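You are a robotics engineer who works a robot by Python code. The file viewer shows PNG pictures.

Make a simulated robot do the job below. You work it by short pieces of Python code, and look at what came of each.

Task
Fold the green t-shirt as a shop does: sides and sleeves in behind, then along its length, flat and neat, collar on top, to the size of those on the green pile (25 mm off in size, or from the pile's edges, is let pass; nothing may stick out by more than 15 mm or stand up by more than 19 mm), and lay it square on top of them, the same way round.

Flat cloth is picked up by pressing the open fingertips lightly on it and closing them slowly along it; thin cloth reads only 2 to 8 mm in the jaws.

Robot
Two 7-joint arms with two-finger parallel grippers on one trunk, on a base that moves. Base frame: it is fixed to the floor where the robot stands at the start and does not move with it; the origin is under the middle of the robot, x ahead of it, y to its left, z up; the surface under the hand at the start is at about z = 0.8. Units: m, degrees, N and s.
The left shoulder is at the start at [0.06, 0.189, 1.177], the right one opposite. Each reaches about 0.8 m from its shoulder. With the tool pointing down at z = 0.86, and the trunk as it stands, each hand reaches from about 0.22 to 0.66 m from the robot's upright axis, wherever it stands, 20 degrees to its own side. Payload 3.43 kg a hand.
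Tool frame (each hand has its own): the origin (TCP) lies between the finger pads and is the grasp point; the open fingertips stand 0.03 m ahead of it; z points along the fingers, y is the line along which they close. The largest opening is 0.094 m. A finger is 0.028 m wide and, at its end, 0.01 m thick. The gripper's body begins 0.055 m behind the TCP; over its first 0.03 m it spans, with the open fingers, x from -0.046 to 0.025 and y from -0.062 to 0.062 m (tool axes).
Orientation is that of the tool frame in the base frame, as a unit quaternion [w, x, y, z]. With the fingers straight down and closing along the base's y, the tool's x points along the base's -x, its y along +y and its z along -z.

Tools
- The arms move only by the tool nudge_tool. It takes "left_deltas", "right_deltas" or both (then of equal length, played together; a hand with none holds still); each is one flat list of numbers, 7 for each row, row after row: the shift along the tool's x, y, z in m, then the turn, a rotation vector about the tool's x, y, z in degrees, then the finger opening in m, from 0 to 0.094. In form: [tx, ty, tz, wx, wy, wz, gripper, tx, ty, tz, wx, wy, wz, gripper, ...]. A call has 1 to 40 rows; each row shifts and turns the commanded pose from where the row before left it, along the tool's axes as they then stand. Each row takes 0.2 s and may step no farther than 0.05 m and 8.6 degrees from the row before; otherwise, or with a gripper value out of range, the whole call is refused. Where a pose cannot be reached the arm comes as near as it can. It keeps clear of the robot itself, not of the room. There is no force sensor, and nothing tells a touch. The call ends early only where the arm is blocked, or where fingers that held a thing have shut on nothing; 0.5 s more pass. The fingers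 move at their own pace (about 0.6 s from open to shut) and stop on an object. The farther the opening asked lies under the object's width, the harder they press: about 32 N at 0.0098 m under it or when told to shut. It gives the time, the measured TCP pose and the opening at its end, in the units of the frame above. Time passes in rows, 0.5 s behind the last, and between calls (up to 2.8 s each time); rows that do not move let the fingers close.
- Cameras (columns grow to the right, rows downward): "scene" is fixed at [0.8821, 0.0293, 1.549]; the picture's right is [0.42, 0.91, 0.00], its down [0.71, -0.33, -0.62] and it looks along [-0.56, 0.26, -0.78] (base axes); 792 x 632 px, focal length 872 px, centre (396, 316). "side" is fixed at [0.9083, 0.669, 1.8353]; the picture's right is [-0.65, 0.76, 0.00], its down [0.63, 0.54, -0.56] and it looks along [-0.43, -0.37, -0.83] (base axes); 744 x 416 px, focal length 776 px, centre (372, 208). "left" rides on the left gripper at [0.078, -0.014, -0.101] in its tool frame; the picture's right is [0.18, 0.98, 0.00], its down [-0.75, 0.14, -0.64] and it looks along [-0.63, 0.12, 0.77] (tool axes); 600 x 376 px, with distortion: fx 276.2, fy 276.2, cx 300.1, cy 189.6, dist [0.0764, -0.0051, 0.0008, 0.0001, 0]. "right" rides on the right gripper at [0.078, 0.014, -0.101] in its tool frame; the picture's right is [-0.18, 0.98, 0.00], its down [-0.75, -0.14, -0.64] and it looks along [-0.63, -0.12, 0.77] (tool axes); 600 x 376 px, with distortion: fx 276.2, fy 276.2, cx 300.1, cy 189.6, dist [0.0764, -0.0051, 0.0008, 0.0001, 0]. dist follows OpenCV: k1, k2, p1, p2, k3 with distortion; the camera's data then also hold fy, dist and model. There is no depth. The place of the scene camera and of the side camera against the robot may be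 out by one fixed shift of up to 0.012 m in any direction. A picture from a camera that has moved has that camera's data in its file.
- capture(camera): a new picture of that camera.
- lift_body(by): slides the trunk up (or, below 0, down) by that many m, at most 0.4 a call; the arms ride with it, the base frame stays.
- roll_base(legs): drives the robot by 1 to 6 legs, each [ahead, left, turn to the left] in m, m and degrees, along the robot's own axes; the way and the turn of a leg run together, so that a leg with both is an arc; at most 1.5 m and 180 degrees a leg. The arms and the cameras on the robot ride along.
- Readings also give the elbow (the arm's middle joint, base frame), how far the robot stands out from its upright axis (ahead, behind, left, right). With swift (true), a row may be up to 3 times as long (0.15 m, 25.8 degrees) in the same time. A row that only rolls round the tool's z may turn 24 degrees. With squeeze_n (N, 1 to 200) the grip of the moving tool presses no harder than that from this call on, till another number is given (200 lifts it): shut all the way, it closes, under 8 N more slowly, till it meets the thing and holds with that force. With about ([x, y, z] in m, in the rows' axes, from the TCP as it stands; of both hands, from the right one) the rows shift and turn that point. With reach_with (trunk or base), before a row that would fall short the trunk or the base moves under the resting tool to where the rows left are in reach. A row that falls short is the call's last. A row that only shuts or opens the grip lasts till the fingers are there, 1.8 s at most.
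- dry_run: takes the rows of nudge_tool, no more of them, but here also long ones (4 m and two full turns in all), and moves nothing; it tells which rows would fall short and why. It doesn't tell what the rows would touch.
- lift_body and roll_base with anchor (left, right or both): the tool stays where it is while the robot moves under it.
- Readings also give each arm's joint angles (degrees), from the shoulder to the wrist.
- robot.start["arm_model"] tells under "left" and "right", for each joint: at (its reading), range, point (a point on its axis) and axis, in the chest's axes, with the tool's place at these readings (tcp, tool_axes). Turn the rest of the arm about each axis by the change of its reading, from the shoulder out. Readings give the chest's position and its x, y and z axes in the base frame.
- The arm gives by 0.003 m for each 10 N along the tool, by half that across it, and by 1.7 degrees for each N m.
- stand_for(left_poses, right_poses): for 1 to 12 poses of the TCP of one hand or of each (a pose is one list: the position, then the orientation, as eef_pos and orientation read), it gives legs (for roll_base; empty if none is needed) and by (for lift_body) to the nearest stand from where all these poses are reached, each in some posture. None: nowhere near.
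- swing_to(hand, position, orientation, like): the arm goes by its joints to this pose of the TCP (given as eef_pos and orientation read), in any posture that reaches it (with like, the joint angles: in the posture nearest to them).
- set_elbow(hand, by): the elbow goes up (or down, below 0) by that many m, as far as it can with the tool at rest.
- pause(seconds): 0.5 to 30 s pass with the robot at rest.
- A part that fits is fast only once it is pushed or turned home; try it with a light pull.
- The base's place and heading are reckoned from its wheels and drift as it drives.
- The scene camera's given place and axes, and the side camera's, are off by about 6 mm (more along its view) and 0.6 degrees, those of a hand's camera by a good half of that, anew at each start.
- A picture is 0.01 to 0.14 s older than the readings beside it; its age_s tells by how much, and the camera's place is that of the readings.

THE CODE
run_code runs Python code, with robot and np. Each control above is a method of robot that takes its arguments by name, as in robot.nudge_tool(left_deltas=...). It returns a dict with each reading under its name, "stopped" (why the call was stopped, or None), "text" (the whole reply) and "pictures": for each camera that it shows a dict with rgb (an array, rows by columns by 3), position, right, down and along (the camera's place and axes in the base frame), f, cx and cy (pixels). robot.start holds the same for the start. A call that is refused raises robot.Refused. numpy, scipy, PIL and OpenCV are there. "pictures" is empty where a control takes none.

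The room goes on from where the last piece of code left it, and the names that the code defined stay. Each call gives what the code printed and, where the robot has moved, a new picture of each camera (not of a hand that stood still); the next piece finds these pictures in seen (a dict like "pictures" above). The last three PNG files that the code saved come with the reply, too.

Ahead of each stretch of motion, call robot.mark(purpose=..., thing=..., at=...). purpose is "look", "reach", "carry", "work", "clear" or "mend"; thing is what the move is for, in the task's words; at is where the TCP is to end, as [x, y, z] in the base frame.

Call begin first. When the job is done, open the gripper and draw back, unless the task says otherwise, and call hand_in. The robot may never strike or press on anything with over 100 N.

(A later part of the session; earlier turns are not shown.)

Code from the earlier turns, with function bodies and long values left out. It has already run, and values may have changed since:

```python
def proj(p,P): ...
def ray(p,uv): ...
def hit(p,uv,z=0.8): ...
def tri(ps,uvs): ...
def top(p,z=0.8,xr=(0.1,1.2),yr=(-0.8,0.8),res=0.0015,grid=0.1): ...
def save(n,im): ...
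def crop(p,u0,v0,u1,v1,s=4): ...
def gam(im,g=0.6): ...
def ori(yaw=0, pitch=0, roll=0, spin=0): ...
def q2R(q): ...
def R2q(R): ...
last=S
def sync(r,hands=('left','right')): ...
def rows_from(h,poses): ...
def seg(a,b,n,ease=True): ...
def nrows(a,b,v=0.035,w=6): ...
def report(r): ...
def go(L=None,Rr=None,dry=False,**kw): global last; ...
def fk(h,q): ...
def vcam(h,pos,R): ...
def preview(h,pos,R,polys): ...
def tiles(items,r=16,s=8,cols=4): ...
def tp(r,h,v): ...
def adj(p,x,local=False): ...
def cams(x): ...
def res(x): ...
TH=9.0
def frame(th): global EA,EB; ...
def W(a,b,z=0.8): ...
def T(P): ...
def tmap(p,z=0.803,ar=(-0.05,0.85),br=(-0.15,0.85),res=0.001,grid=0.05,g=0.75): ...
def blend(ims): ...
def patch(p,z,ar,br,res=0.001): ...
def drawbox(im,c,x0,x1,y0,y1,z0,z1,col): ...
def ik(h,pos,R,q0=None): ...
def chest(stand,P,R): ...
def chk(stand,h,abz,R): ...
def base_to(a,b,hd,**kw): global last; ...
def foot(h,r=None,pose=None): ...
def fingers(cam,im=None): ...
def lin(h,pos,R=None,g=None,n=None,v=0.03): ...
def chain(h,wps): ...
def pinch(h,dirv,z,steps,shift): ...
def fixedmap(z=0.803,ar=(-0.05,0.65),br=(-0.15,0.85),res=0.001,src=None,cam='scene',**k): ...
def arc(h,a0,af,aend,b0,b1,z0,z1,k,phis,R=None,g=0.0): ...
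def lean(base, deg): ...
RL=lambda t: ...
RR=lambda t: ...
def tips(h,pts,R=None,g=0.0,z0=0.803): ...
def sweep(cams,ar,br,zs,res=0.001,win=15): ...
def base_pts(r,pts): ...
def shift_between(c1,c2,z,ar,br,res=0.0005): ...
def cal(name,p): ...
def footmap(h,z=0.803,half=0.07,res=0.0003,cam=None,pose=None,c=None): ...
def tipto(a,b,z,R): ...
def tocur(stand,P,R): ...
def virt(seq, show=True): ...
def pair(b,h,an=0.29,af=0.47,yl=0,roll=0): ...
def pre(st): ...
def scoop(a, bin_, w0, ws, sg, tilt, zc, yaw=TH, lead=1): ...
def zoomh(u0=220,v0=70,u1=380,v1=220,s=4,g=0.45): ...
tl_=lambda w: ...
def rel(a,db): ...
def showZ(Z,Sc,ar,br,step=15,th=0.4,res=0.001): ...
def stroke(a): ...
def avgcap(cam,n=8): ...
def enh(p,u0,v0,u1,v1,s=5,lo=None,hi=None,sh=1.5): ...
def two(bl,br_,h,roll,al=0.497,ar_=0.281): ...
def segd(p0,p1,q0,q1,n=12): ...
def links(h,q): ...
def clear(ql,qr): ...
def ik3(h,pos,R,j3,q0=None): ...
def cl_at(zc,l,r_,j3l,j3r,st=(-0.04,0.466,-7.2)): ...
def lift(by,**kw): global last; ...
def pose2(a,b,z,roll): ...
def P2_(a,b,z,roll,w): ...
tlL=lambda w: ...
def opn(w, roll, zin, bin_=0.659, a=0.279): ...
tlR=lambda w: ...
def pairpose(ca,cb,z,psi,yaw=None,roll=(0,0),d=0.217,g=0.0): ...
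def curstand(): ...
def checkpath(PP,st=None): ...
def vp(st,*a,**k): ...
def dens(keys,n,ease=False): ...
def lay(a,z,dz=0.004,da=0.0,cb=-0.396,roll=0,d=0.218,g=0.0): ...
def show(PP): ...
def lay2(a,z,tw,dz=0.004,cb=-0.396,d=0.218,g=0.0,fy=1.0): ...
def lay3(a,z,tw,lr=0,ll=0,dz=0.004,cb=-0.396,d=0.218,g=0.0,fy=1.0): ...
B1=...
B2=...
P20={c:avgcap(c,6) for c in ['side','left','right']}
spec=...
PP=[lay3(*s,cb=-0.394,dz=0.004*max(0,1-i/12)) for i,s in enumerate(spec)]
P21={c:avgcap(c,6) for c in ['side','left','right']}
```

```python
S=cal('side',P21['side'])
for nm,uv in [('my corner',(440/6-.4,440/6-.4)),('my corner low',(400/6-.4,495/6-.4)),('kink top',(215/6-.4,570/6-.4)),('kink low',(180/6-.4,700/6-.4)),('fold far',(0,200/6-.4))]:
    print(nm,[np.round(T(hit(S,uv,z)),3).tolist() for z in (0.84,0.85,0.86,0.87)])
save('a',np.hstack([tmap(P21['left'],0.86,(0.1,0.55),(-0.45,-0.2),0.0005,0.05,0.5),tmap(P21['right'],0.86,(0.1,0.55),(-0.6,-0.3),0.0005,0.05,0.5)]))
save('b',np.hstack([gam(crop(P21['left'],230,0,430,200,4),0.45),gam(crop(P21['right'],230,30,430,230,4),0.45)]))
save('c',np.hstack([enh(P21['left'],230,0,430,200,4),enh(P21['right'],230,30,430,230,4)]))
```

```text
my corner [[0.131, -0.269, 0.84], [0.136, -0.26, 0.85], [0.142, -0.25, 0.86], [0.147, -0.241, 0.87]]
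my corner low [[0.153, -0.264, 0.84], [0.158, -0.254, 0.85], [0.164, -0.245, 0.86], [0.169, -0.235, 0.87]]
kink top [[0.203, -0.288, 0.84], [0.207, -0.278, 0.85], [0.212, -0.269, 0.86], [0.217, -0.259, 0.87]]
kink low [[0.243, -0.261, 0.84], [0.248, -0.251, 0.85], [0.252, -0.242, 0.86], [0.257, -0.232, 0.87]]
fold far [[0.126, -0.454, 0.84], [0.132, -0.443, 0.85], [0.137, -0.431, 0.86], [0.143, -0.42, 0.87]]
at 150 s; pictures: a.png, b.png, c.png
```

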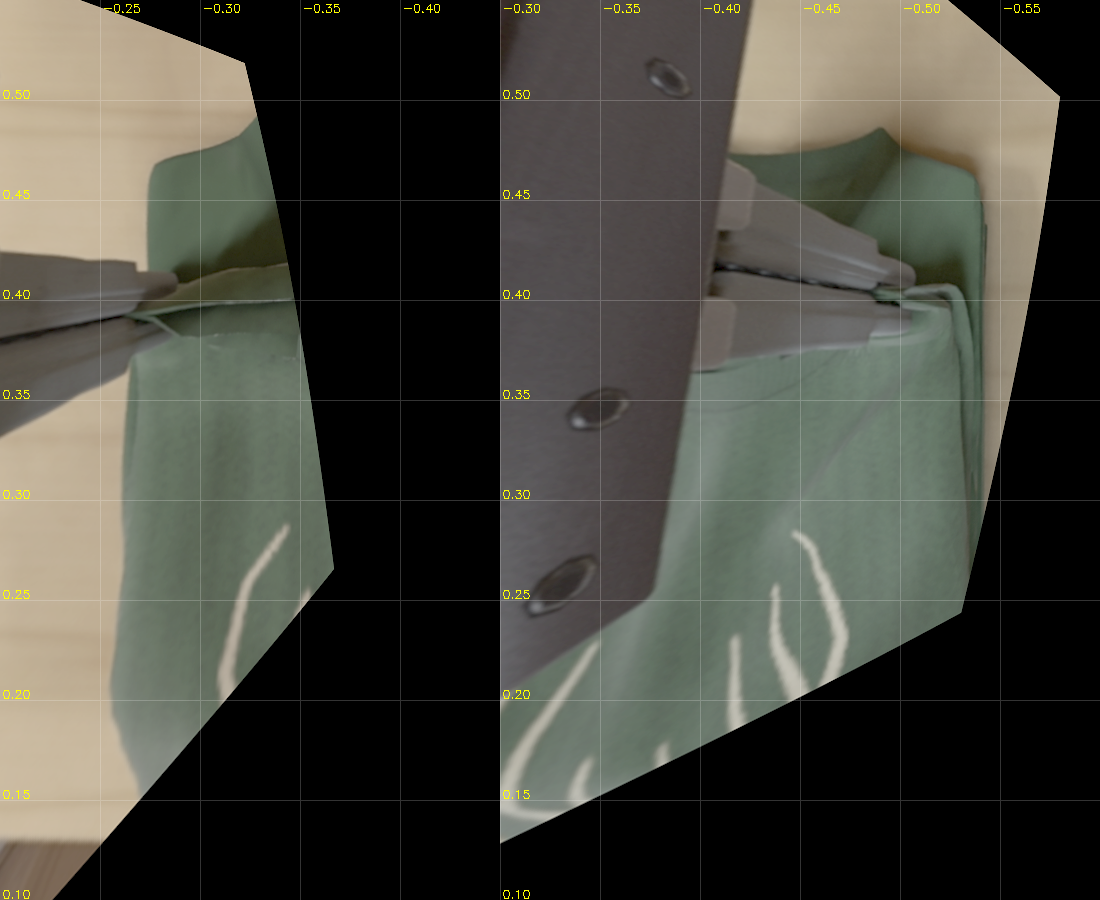

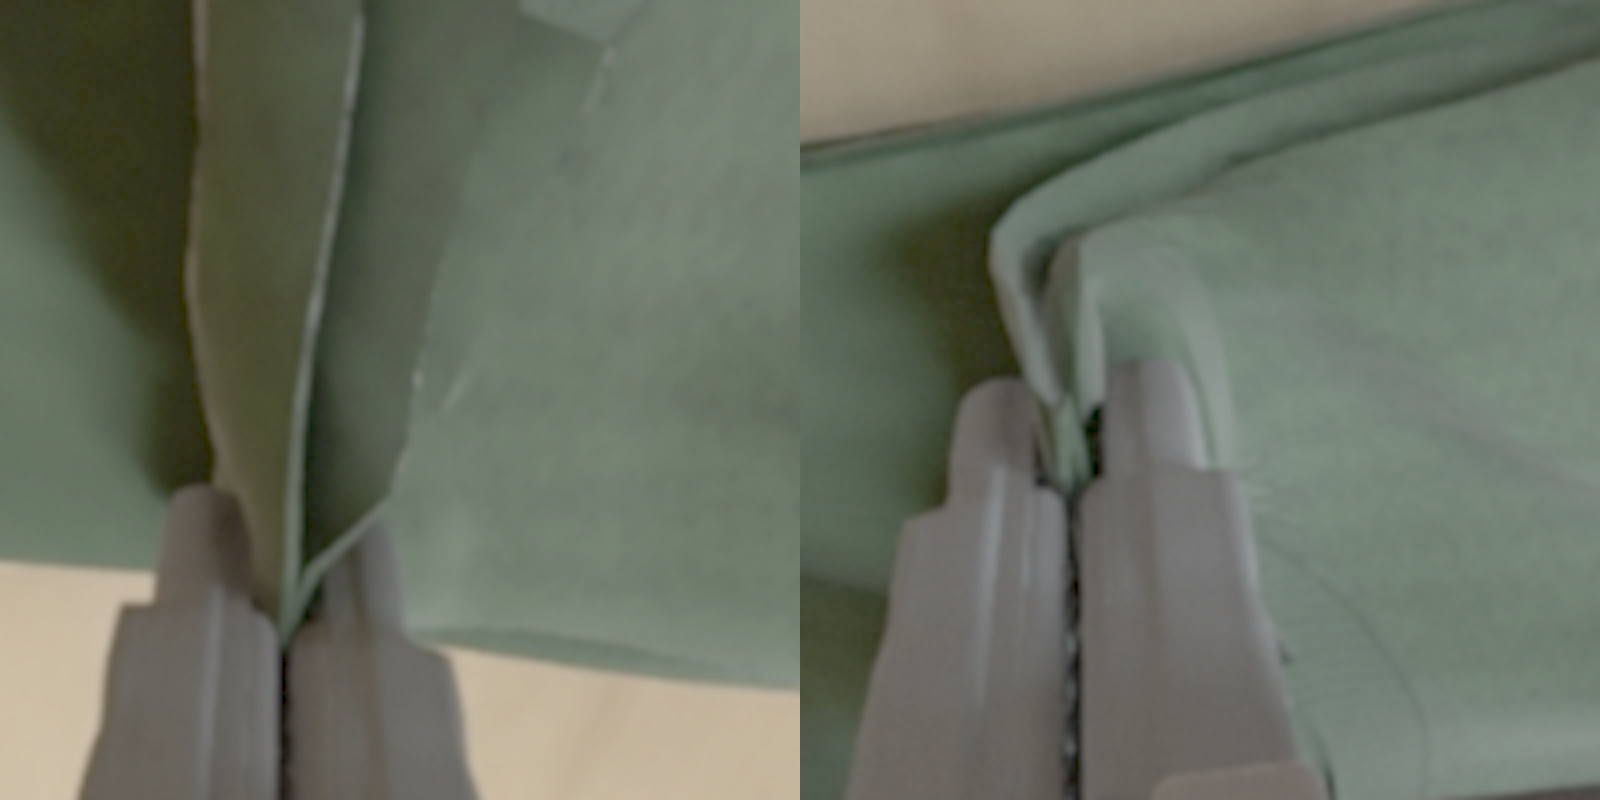

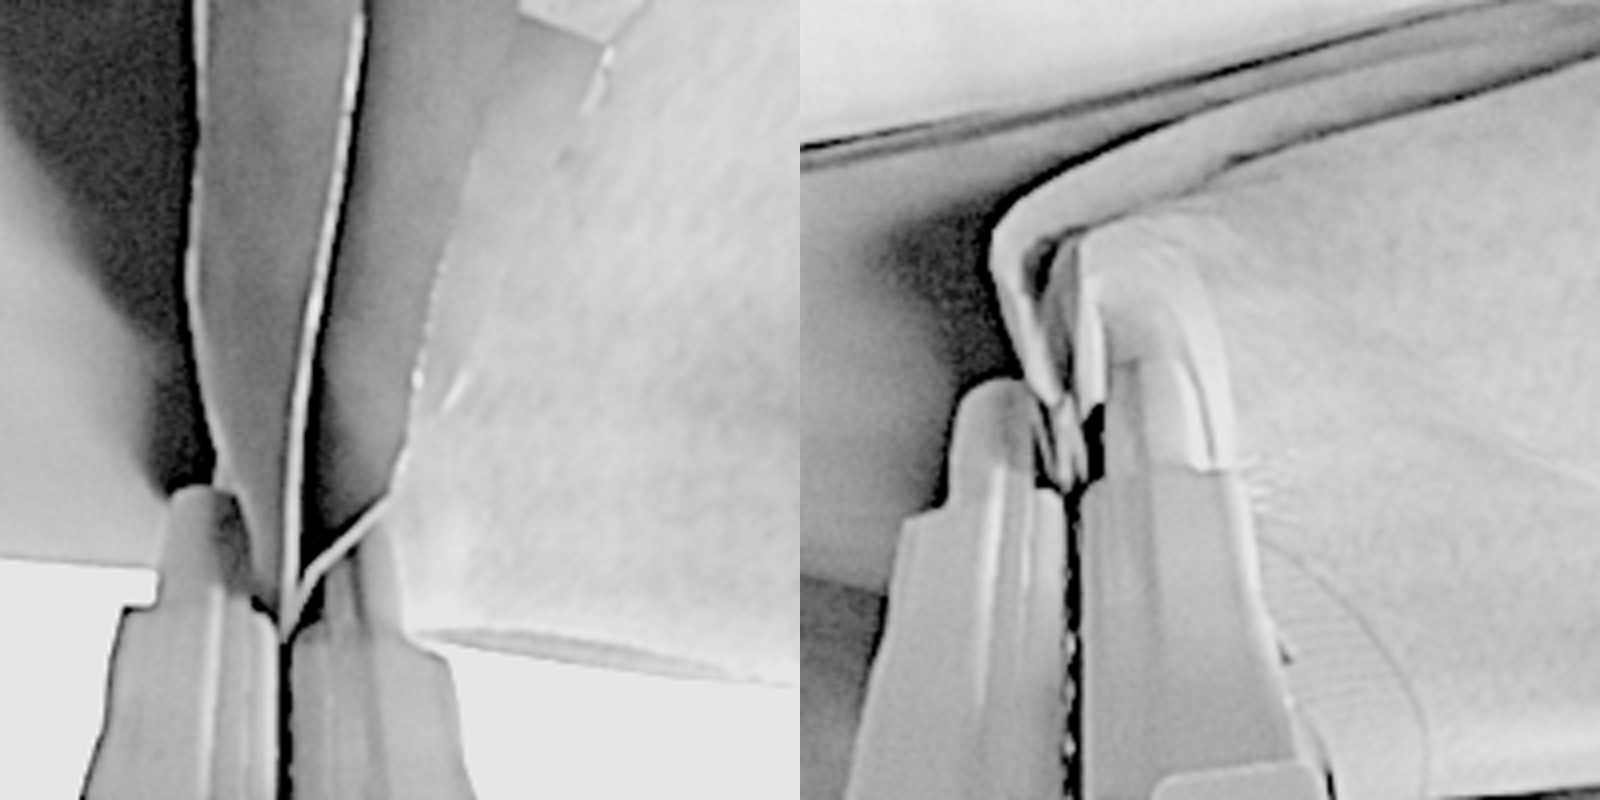

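```python
spec=[(0.406,0.875,-0.5,-10,-10),(0.414,0.871,-0.5,-11,-11),(0.421,0.866,-0.5,-12,-12),(0.426,0.861,-0.5,-12,-12),(0.428,0.858,-0.5,-12,-12)]
PP=[lay3(*s,cb=-0.395,dz=0.0) for i,s in enumerate(spec)]
robot.mark(purpose='carry',thing='green t-shirt',at=[float(x) for x in (PP[-1][0][0]+PP[-1][1][0])/2])
r=go([p[0] for p in PP],[p[1] for p in PP],dry=True)
if 'every row' in r['text']:
    r=go([p[0] for p in PP],[p[1] for p in PP])
    for h in ['left','right']: print(h,np.round(T(tp(last,h,[0,0,0.03])),4))
    P22={c:avgcap(c,6) for c in ['side','left','right']}
    save('a',gam(crop(P22['side'],0,0,130,180,6),0.5))
    save('b',np.hstack([gam(crop(P22['left'],200,0,430,200,4),0.45),gam(crop(P22['right'],200,30,430,230,4),0.45)]))
    save('c',np.hstack([tmap(P22['left'],0.855,(0.1,0.55),(-0.45,-0.2),0.0005,0.05,0.5),tmap(P22['right'],0.855,(0.1,0.55),(-0.6,-0.3),0.0005,0.05,0.5)]))
```

```text
left hand would fall short: row 4 (row 4: joint 6 at its end (1 is at the shoulder); short by 0.004 m and 0.0 degrees; no clear posture reaches the last pose from here; it does with the base 0.1 m ahead and 0.0 to the left; it does with the tool turned by [3.0, -15.0, 0.0] degrees about the base axes; with reach_with the robot looks for a place from which the rows are in reach)
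at 150 s; pictures: scene, side
```

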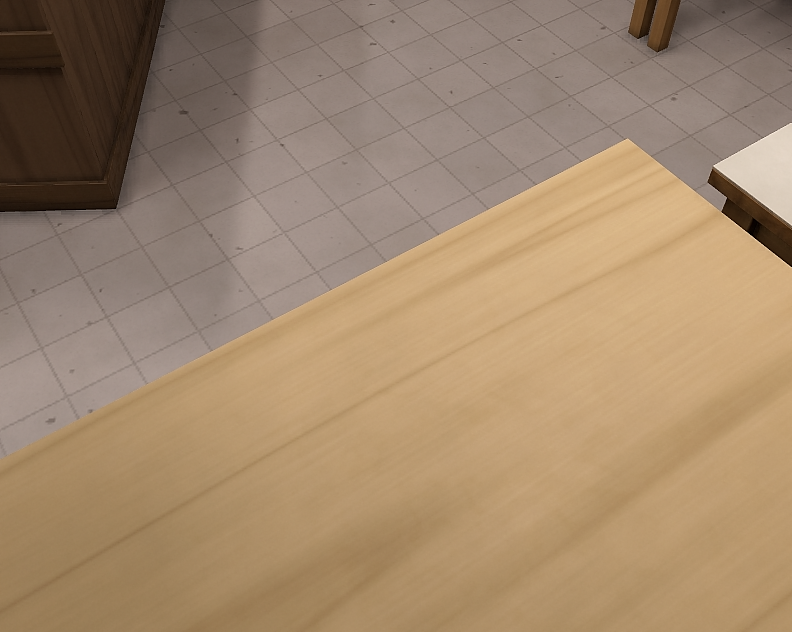

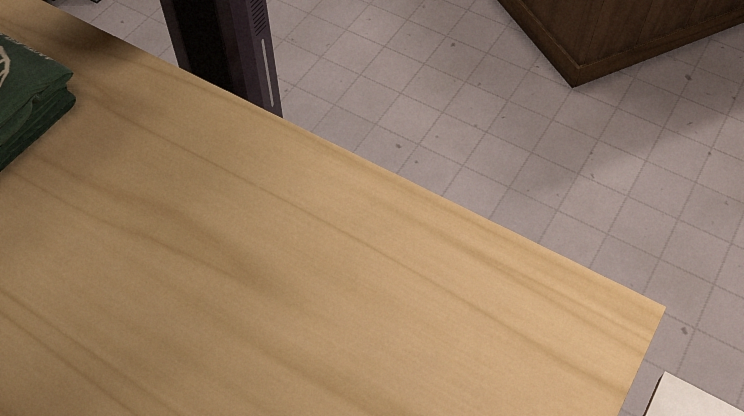

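```python
spec=[(0.406,0.875,-0.5,-9,-9),(0.414,0.871,-0.5,-9,-8),(0.421,0.866,-0.5,-8,-7),(0.426,0.861,-0.5,-8,-7),(0.428,0.858,-0.5,-8,-7)]
PP=[lay3(*s,cb=-0.395,dz=0.0) for i,s in enumerate(spec)]
r=go([p[0] for p in PP],[p[1] for p in PP],dry=True)
if 'every row' in r['text']:
    r=go([p[0] for p in PP],[p[1] for p in PP])
    for h in ['left','right']: print(h,np.round(T(tp(last,h,[0,0,0.03])),4))
    P22={c:avgcap(c,6) for c in ['side','left','right']}
    save('a',gam(crop(P22['side'],0,0,130,180,6),0.5))
    save('b',np.hstack([gam(crop(P22['left'],200,0,430,200,4),0.45),gam(crop(P22['right'],200,30,430,230,4),0.45)]))
    save('c',np.hstack([tmap(P22['left'],0.855,(0.1,0.55),(-0.45,-0.2),0.0005,0.05,0.5),tmap(P22['right'],0.855,(0.1,0.55),(-0.6,-0.3),0.0005,0.05,0.5)]))
```

```text
every row is in reach
t 151.4 stopped None base [0.3093, -0.3881, 8.9] chest [0.3089, -0.3902, 1.2385]
  left [ 0.8209 -0.3208  0.889 ] err mm [0.9 1.4 1.2] ang 0.1 w 0.0067 j [-22.5, 73.1, 9.7, 54.9, 3.6, 48.7, 110.9]
  right [ 0.8564 -0.5343  0.8875] err mm [-0.1  2.9 -0.2] ang 0.3 w 0.007 j [4.5, 69.3, 7.4, 69.5, -1.0, 41.9, -94.5]
left [ 0.4282 -0.2848  0.8592]
right [ 0.4291 -0.5012  0.8578]
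at 152 s; pictures: scene, right, left, side, a.png, b.png, c.png
```

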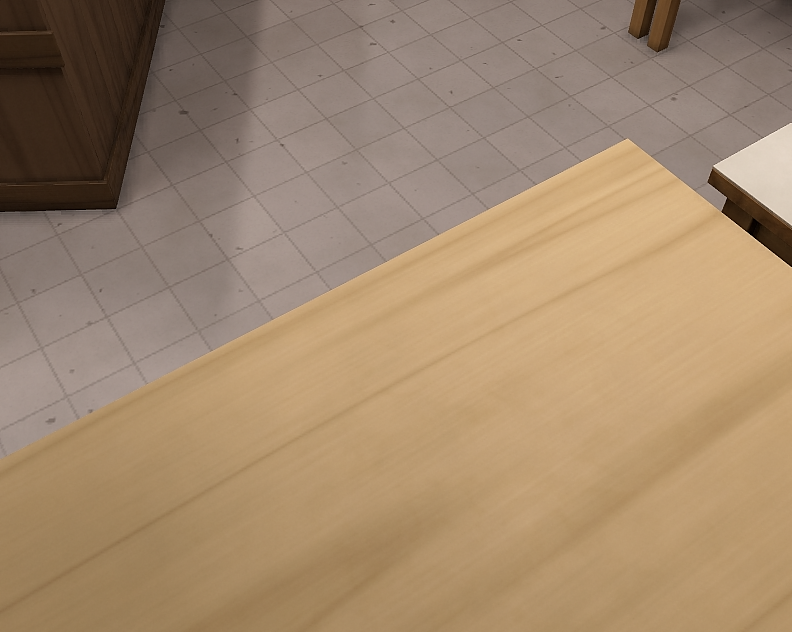

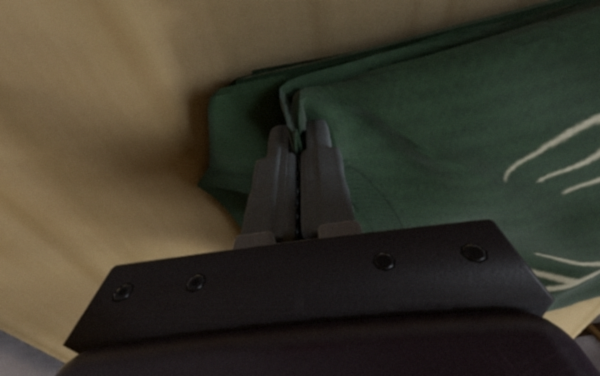

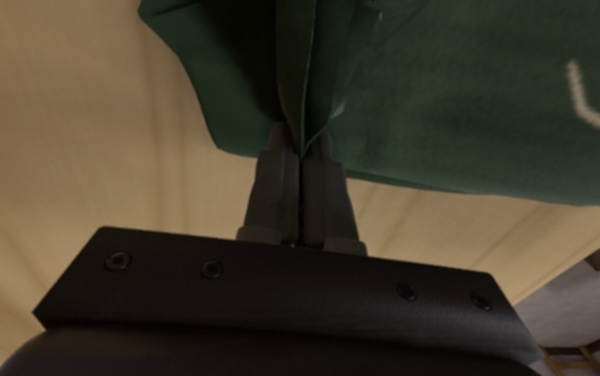

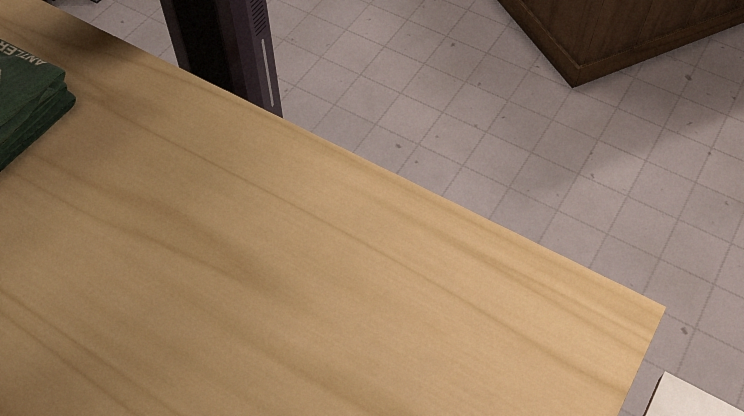

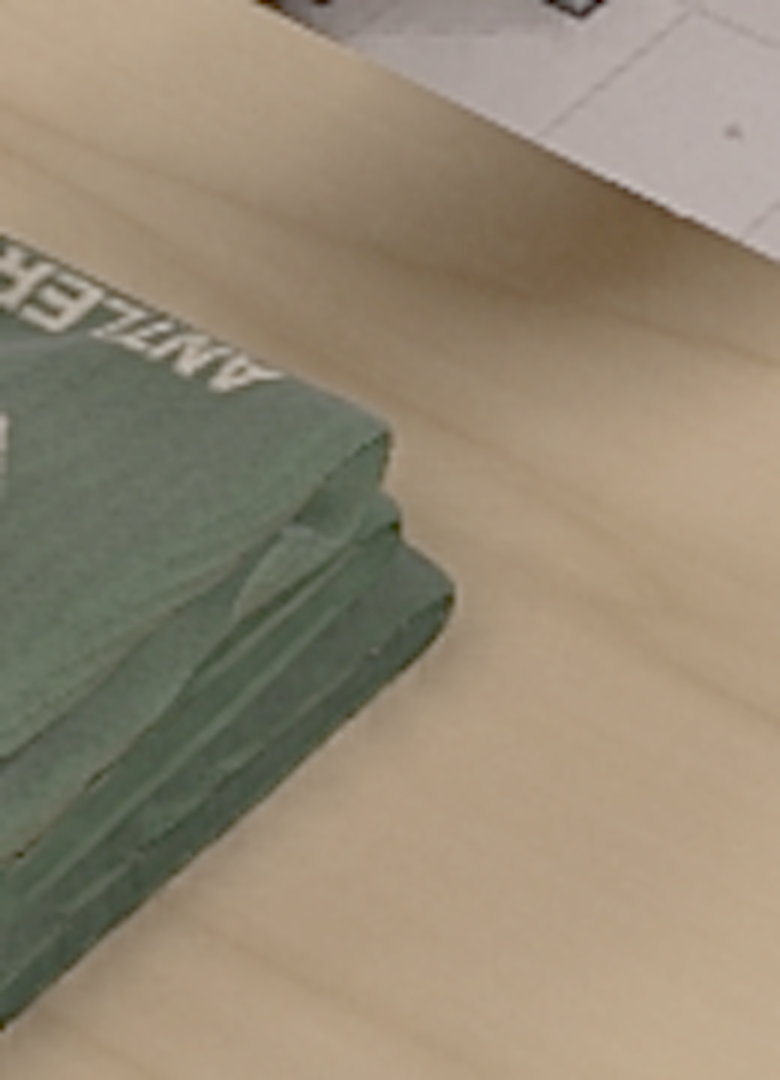

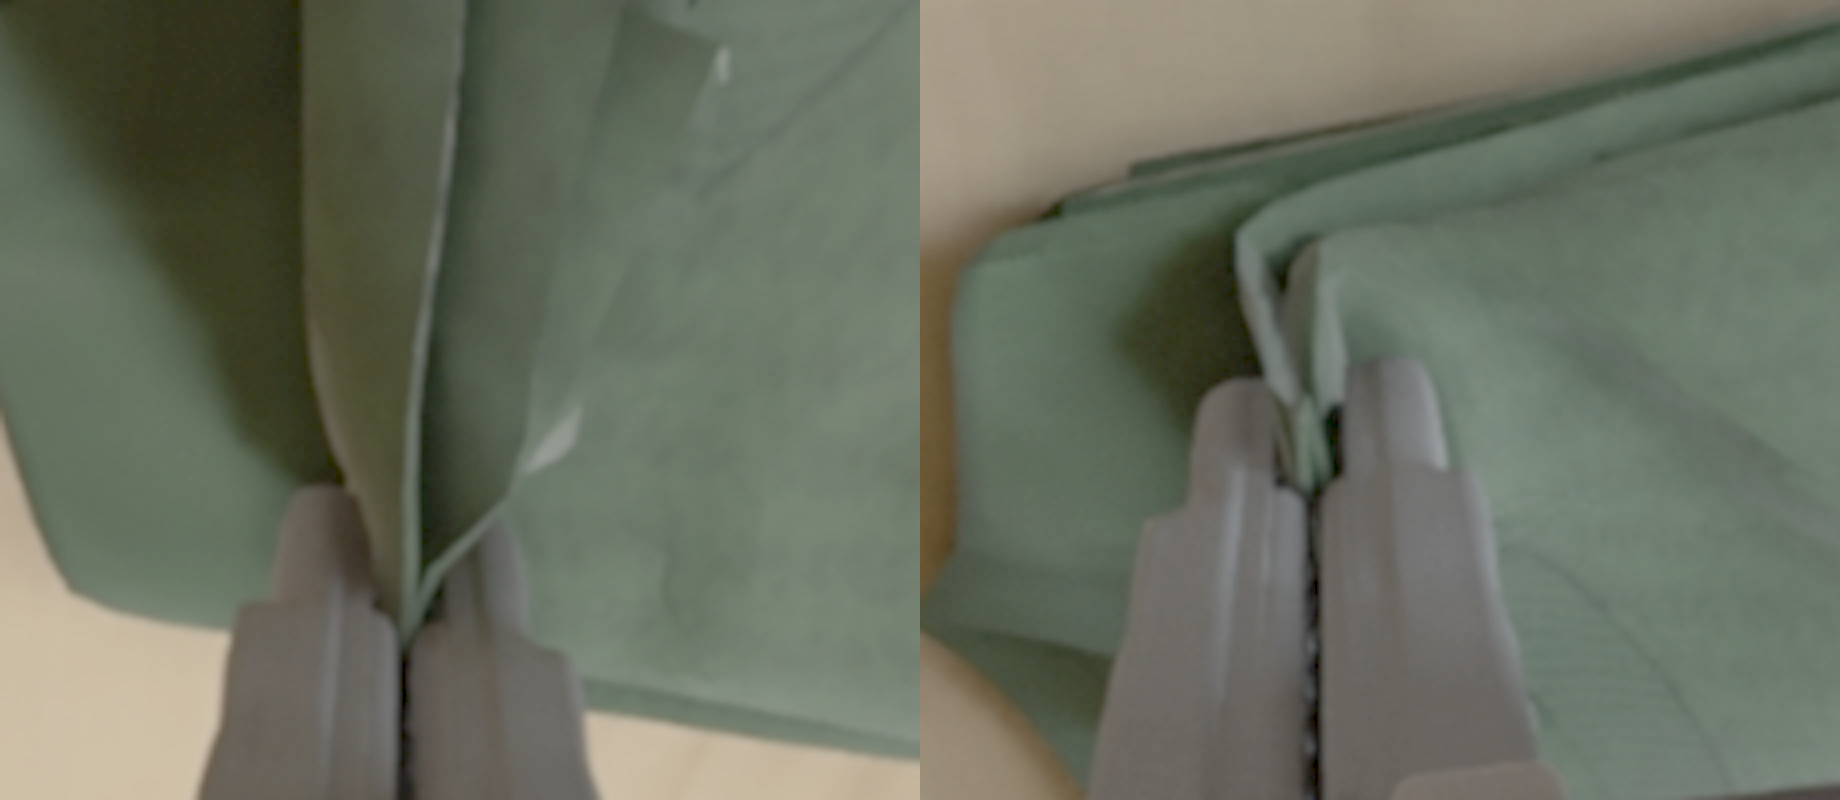

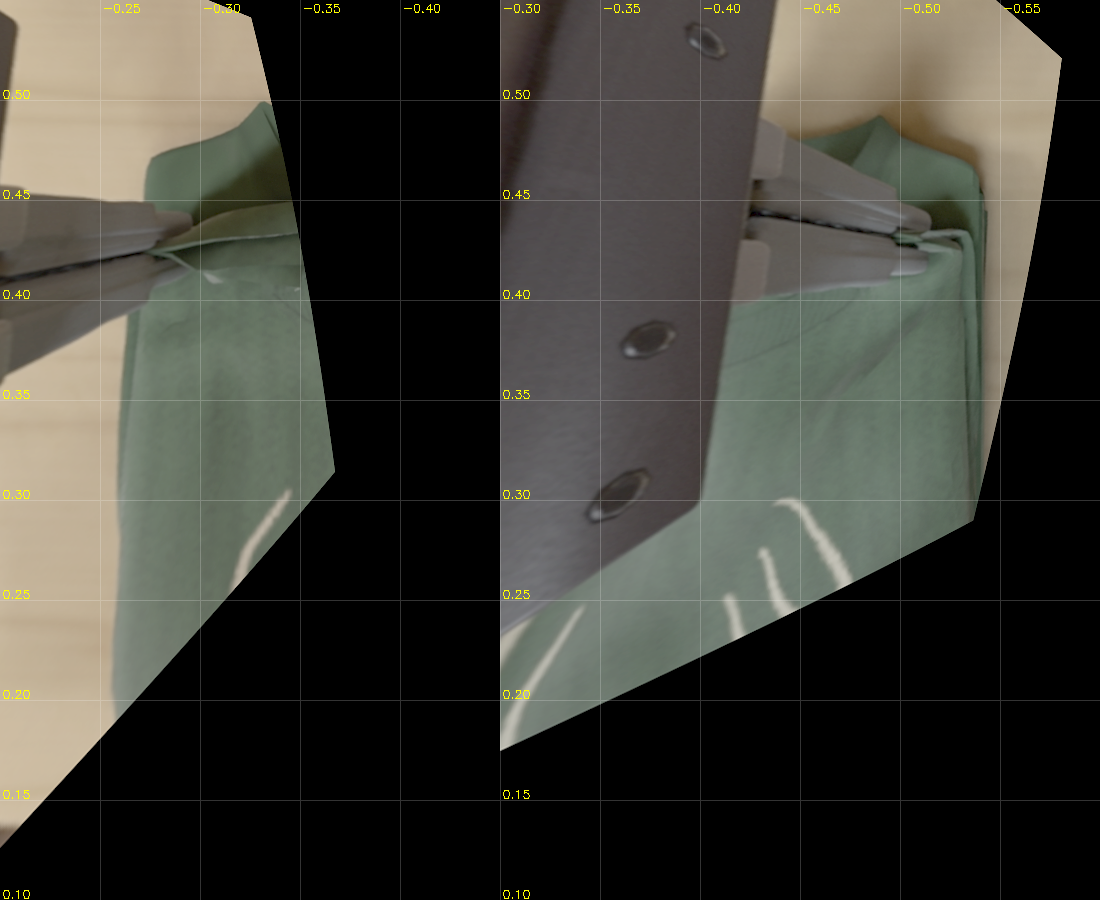

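```python
PP=[lay3(0.429,0.860,-0.5,-8,-7,cb=-0.395,dz=0.0,g=0.02),lay3(0.430,0.862,-0.5,-8,-7,cb=-0.395,dz=0.0,g=0.045),lay3(0.431,0.863,-0.5,-8,-7,cb=-0.395,dz=0.0,g=0.07),lay3(0.431,0.863,-0.5,-8,-7,cb=-0.395,dz=0.0,g=0.07)]
robot.mark(purpose='clear',thing='green t-shirt',at=[float(x) for x in (PP[-1][0][0]+PP[-1][1][0])/2])
r=go([p[0] for p in PP],[p[1] for p in PP])
P23={c:avgcap(c,6) for c in ['side','left','right']}
save('a',gam(crop(P23['side'],0,0,130,180,6),0.5))
save('b',np.hstack([gam(crop(P23['left'],170,0,450,220,3),0.45),gam(crop(P23['right'],170,30,450,250,3),0.45)]))
save('c',np.hstack([enh(P23['left'],170,0,450,220,3),enh(P23['right'],170,30,450,250,3)]))
```

```text
t 153.4 stopped None base [0.3093, -0.3881, 8.9] chest [0.3098, -0.3904, 1.2383]
  left [ 0.8237 -0.3201  0.8925] err mm [ 0.7  1.7 -0.3] ang 0.4 w 0.0705 j [-22.3, 72.6, 9.6, 55.0, 3.8, 48.8, 110.5]
  right [ 0.8588 -0.5341  0.8929] err mm [-0.7  2.6  0.2] ang 0.3 w 0.0696 j [4.4, 68.5, 7.4, 70.0, -1.3, 42.0, -94.5]
at 154 s; pictures: scene, right, left, side, a.png, b.png, c.png
```

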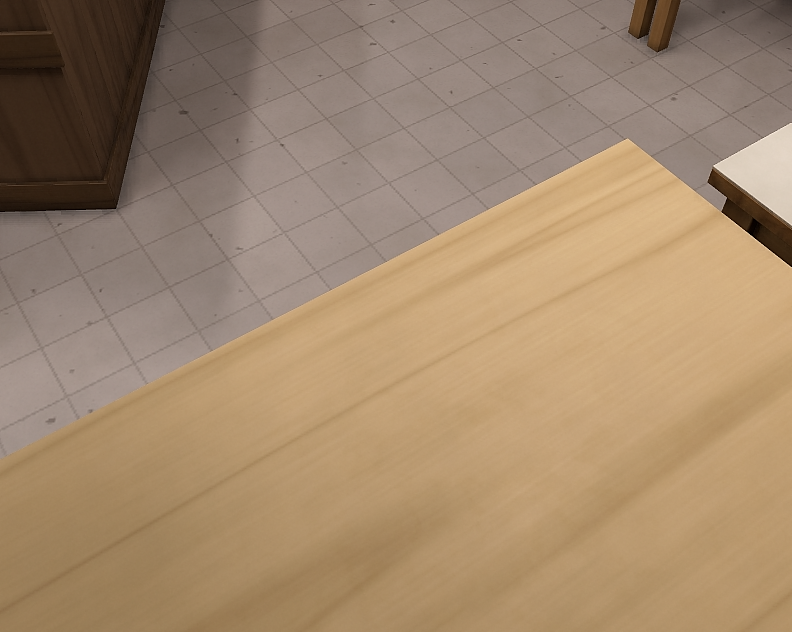

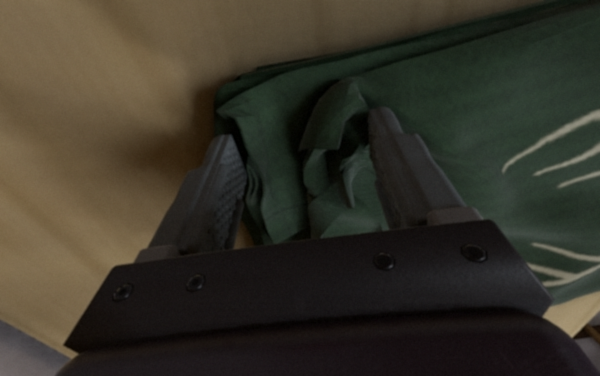

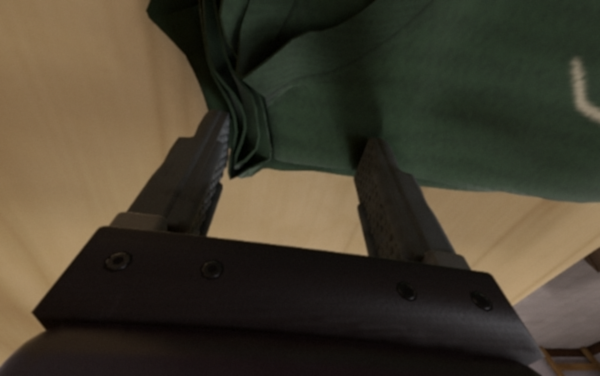

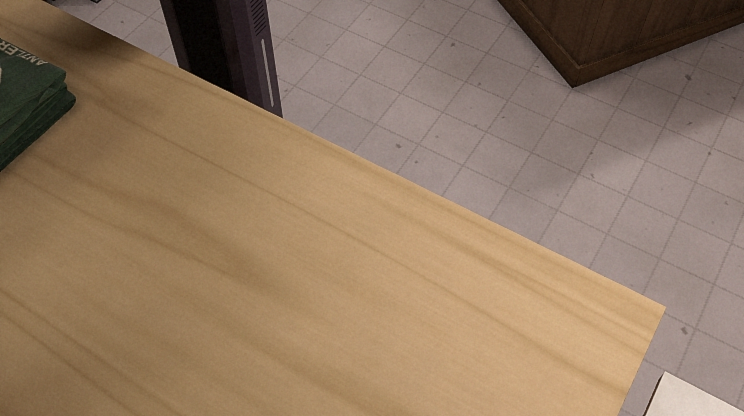

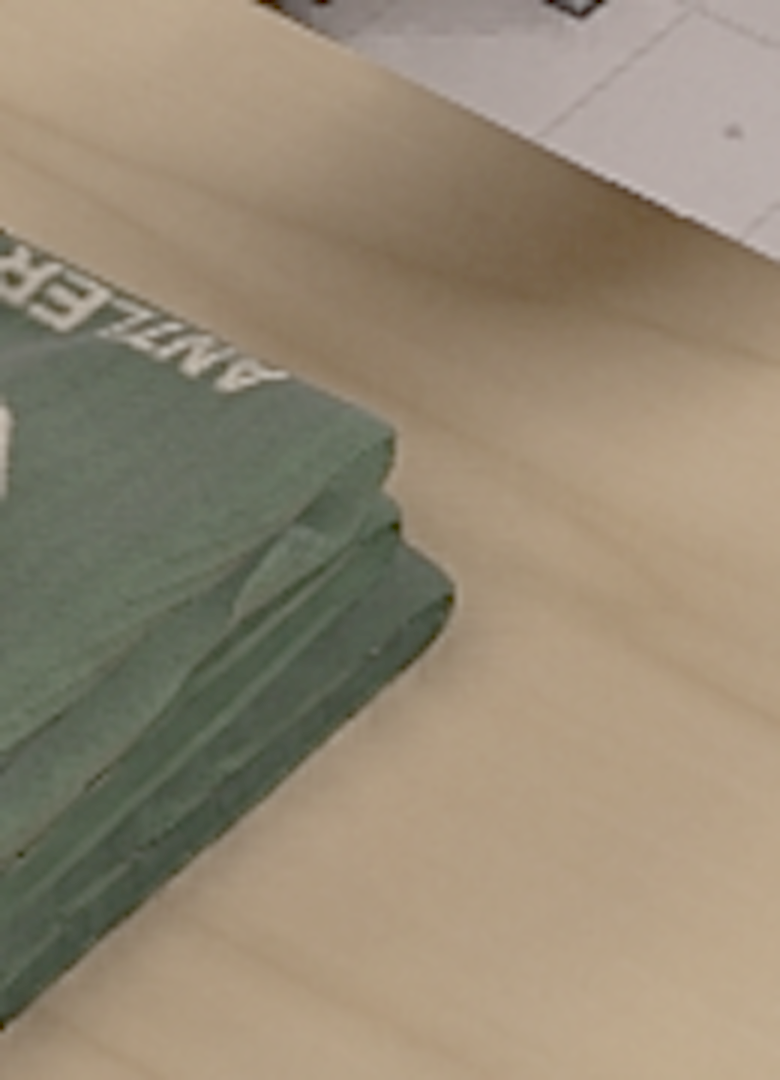

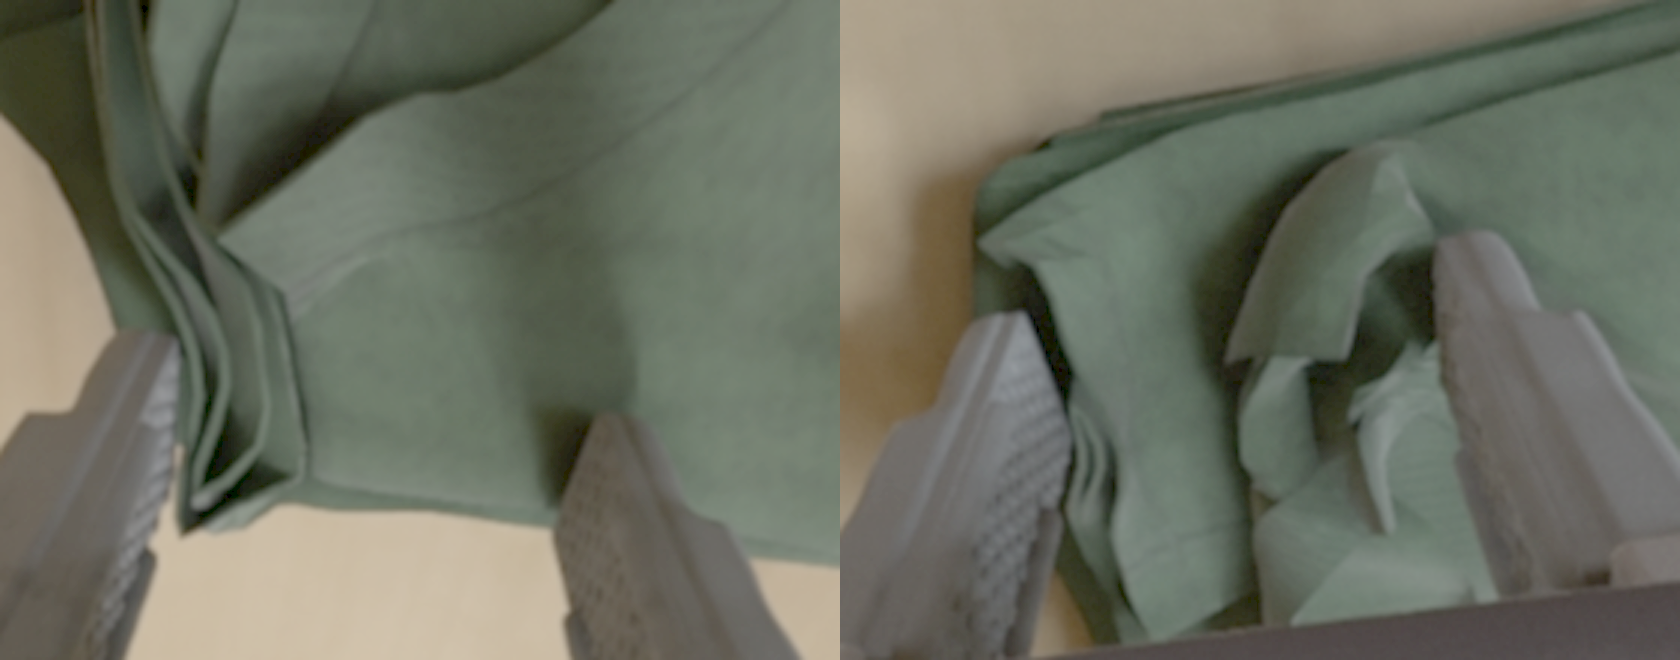

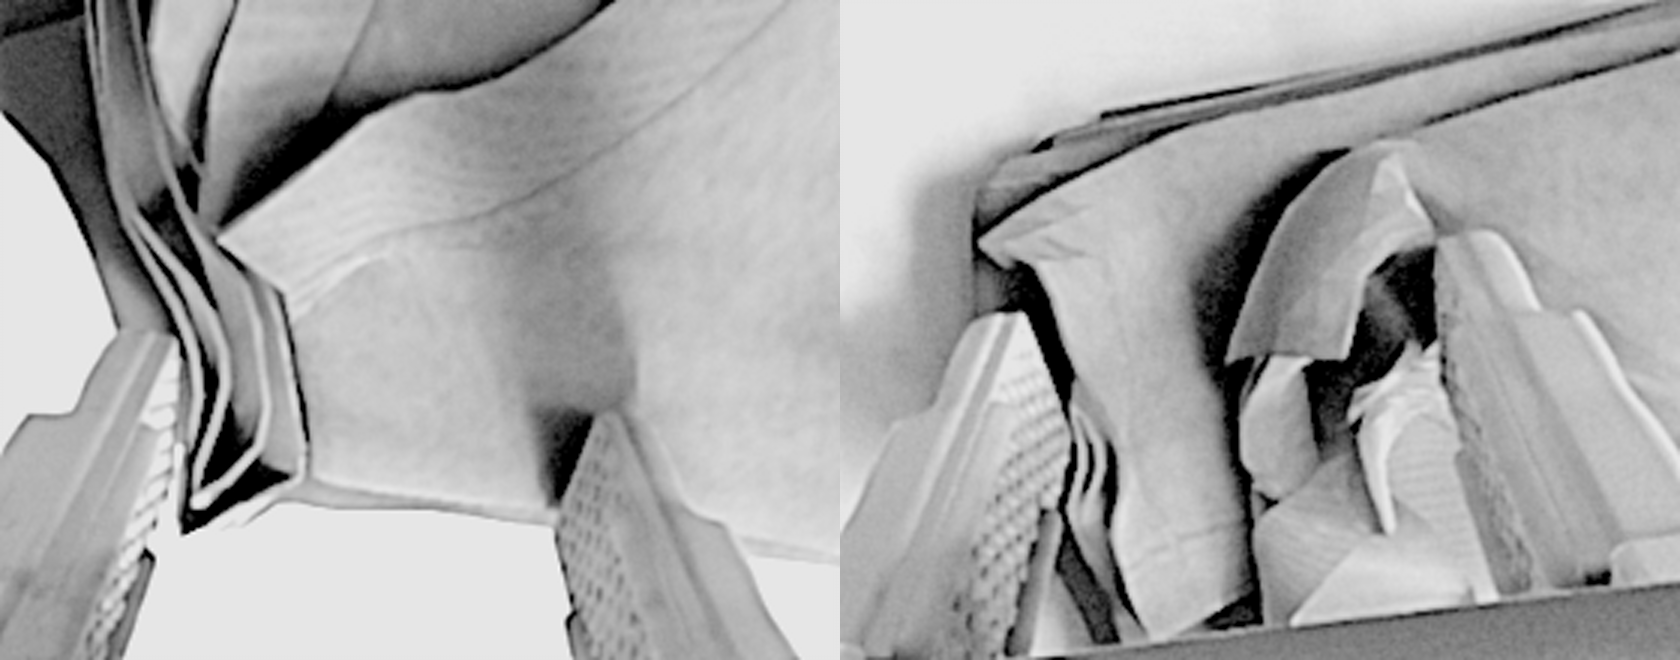

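```python
Pr=avgcap('right',16)
save('a',gam(crop(Pr,260,60,420,250,7),0.42))
save('b',enh(Pr,260,60,420,250,7,sh=1.0))
save('c',np.hstack([tmap(P23['left'],0.855,(0.3,0.55),(-0.40,-0.22),0.0003,0.025,0.45),tmap(Pr,0.86,(0.3,0.55),(-0.58,-0.38),0.0003,0.025,0.45)]))
print(np.round(T(Pr['position']),3))
for h in ['left','right']:
    print(h,[np.round(T(tp(last,h,[0,s*0.035,0.03])),3) for s in (1,-1)])
```

```text
[ 0.438 -0.579  0.996]
left [array([ 0.396, -0.285,  0.867]), array([ 0.466, -0.284,  0.859])]
right [array([ 0.397, -0.502,  0.868]), array([ 0.466, -0.501,  0.858])]
at 154 s; pictures: a.png, b.png, c.png
```

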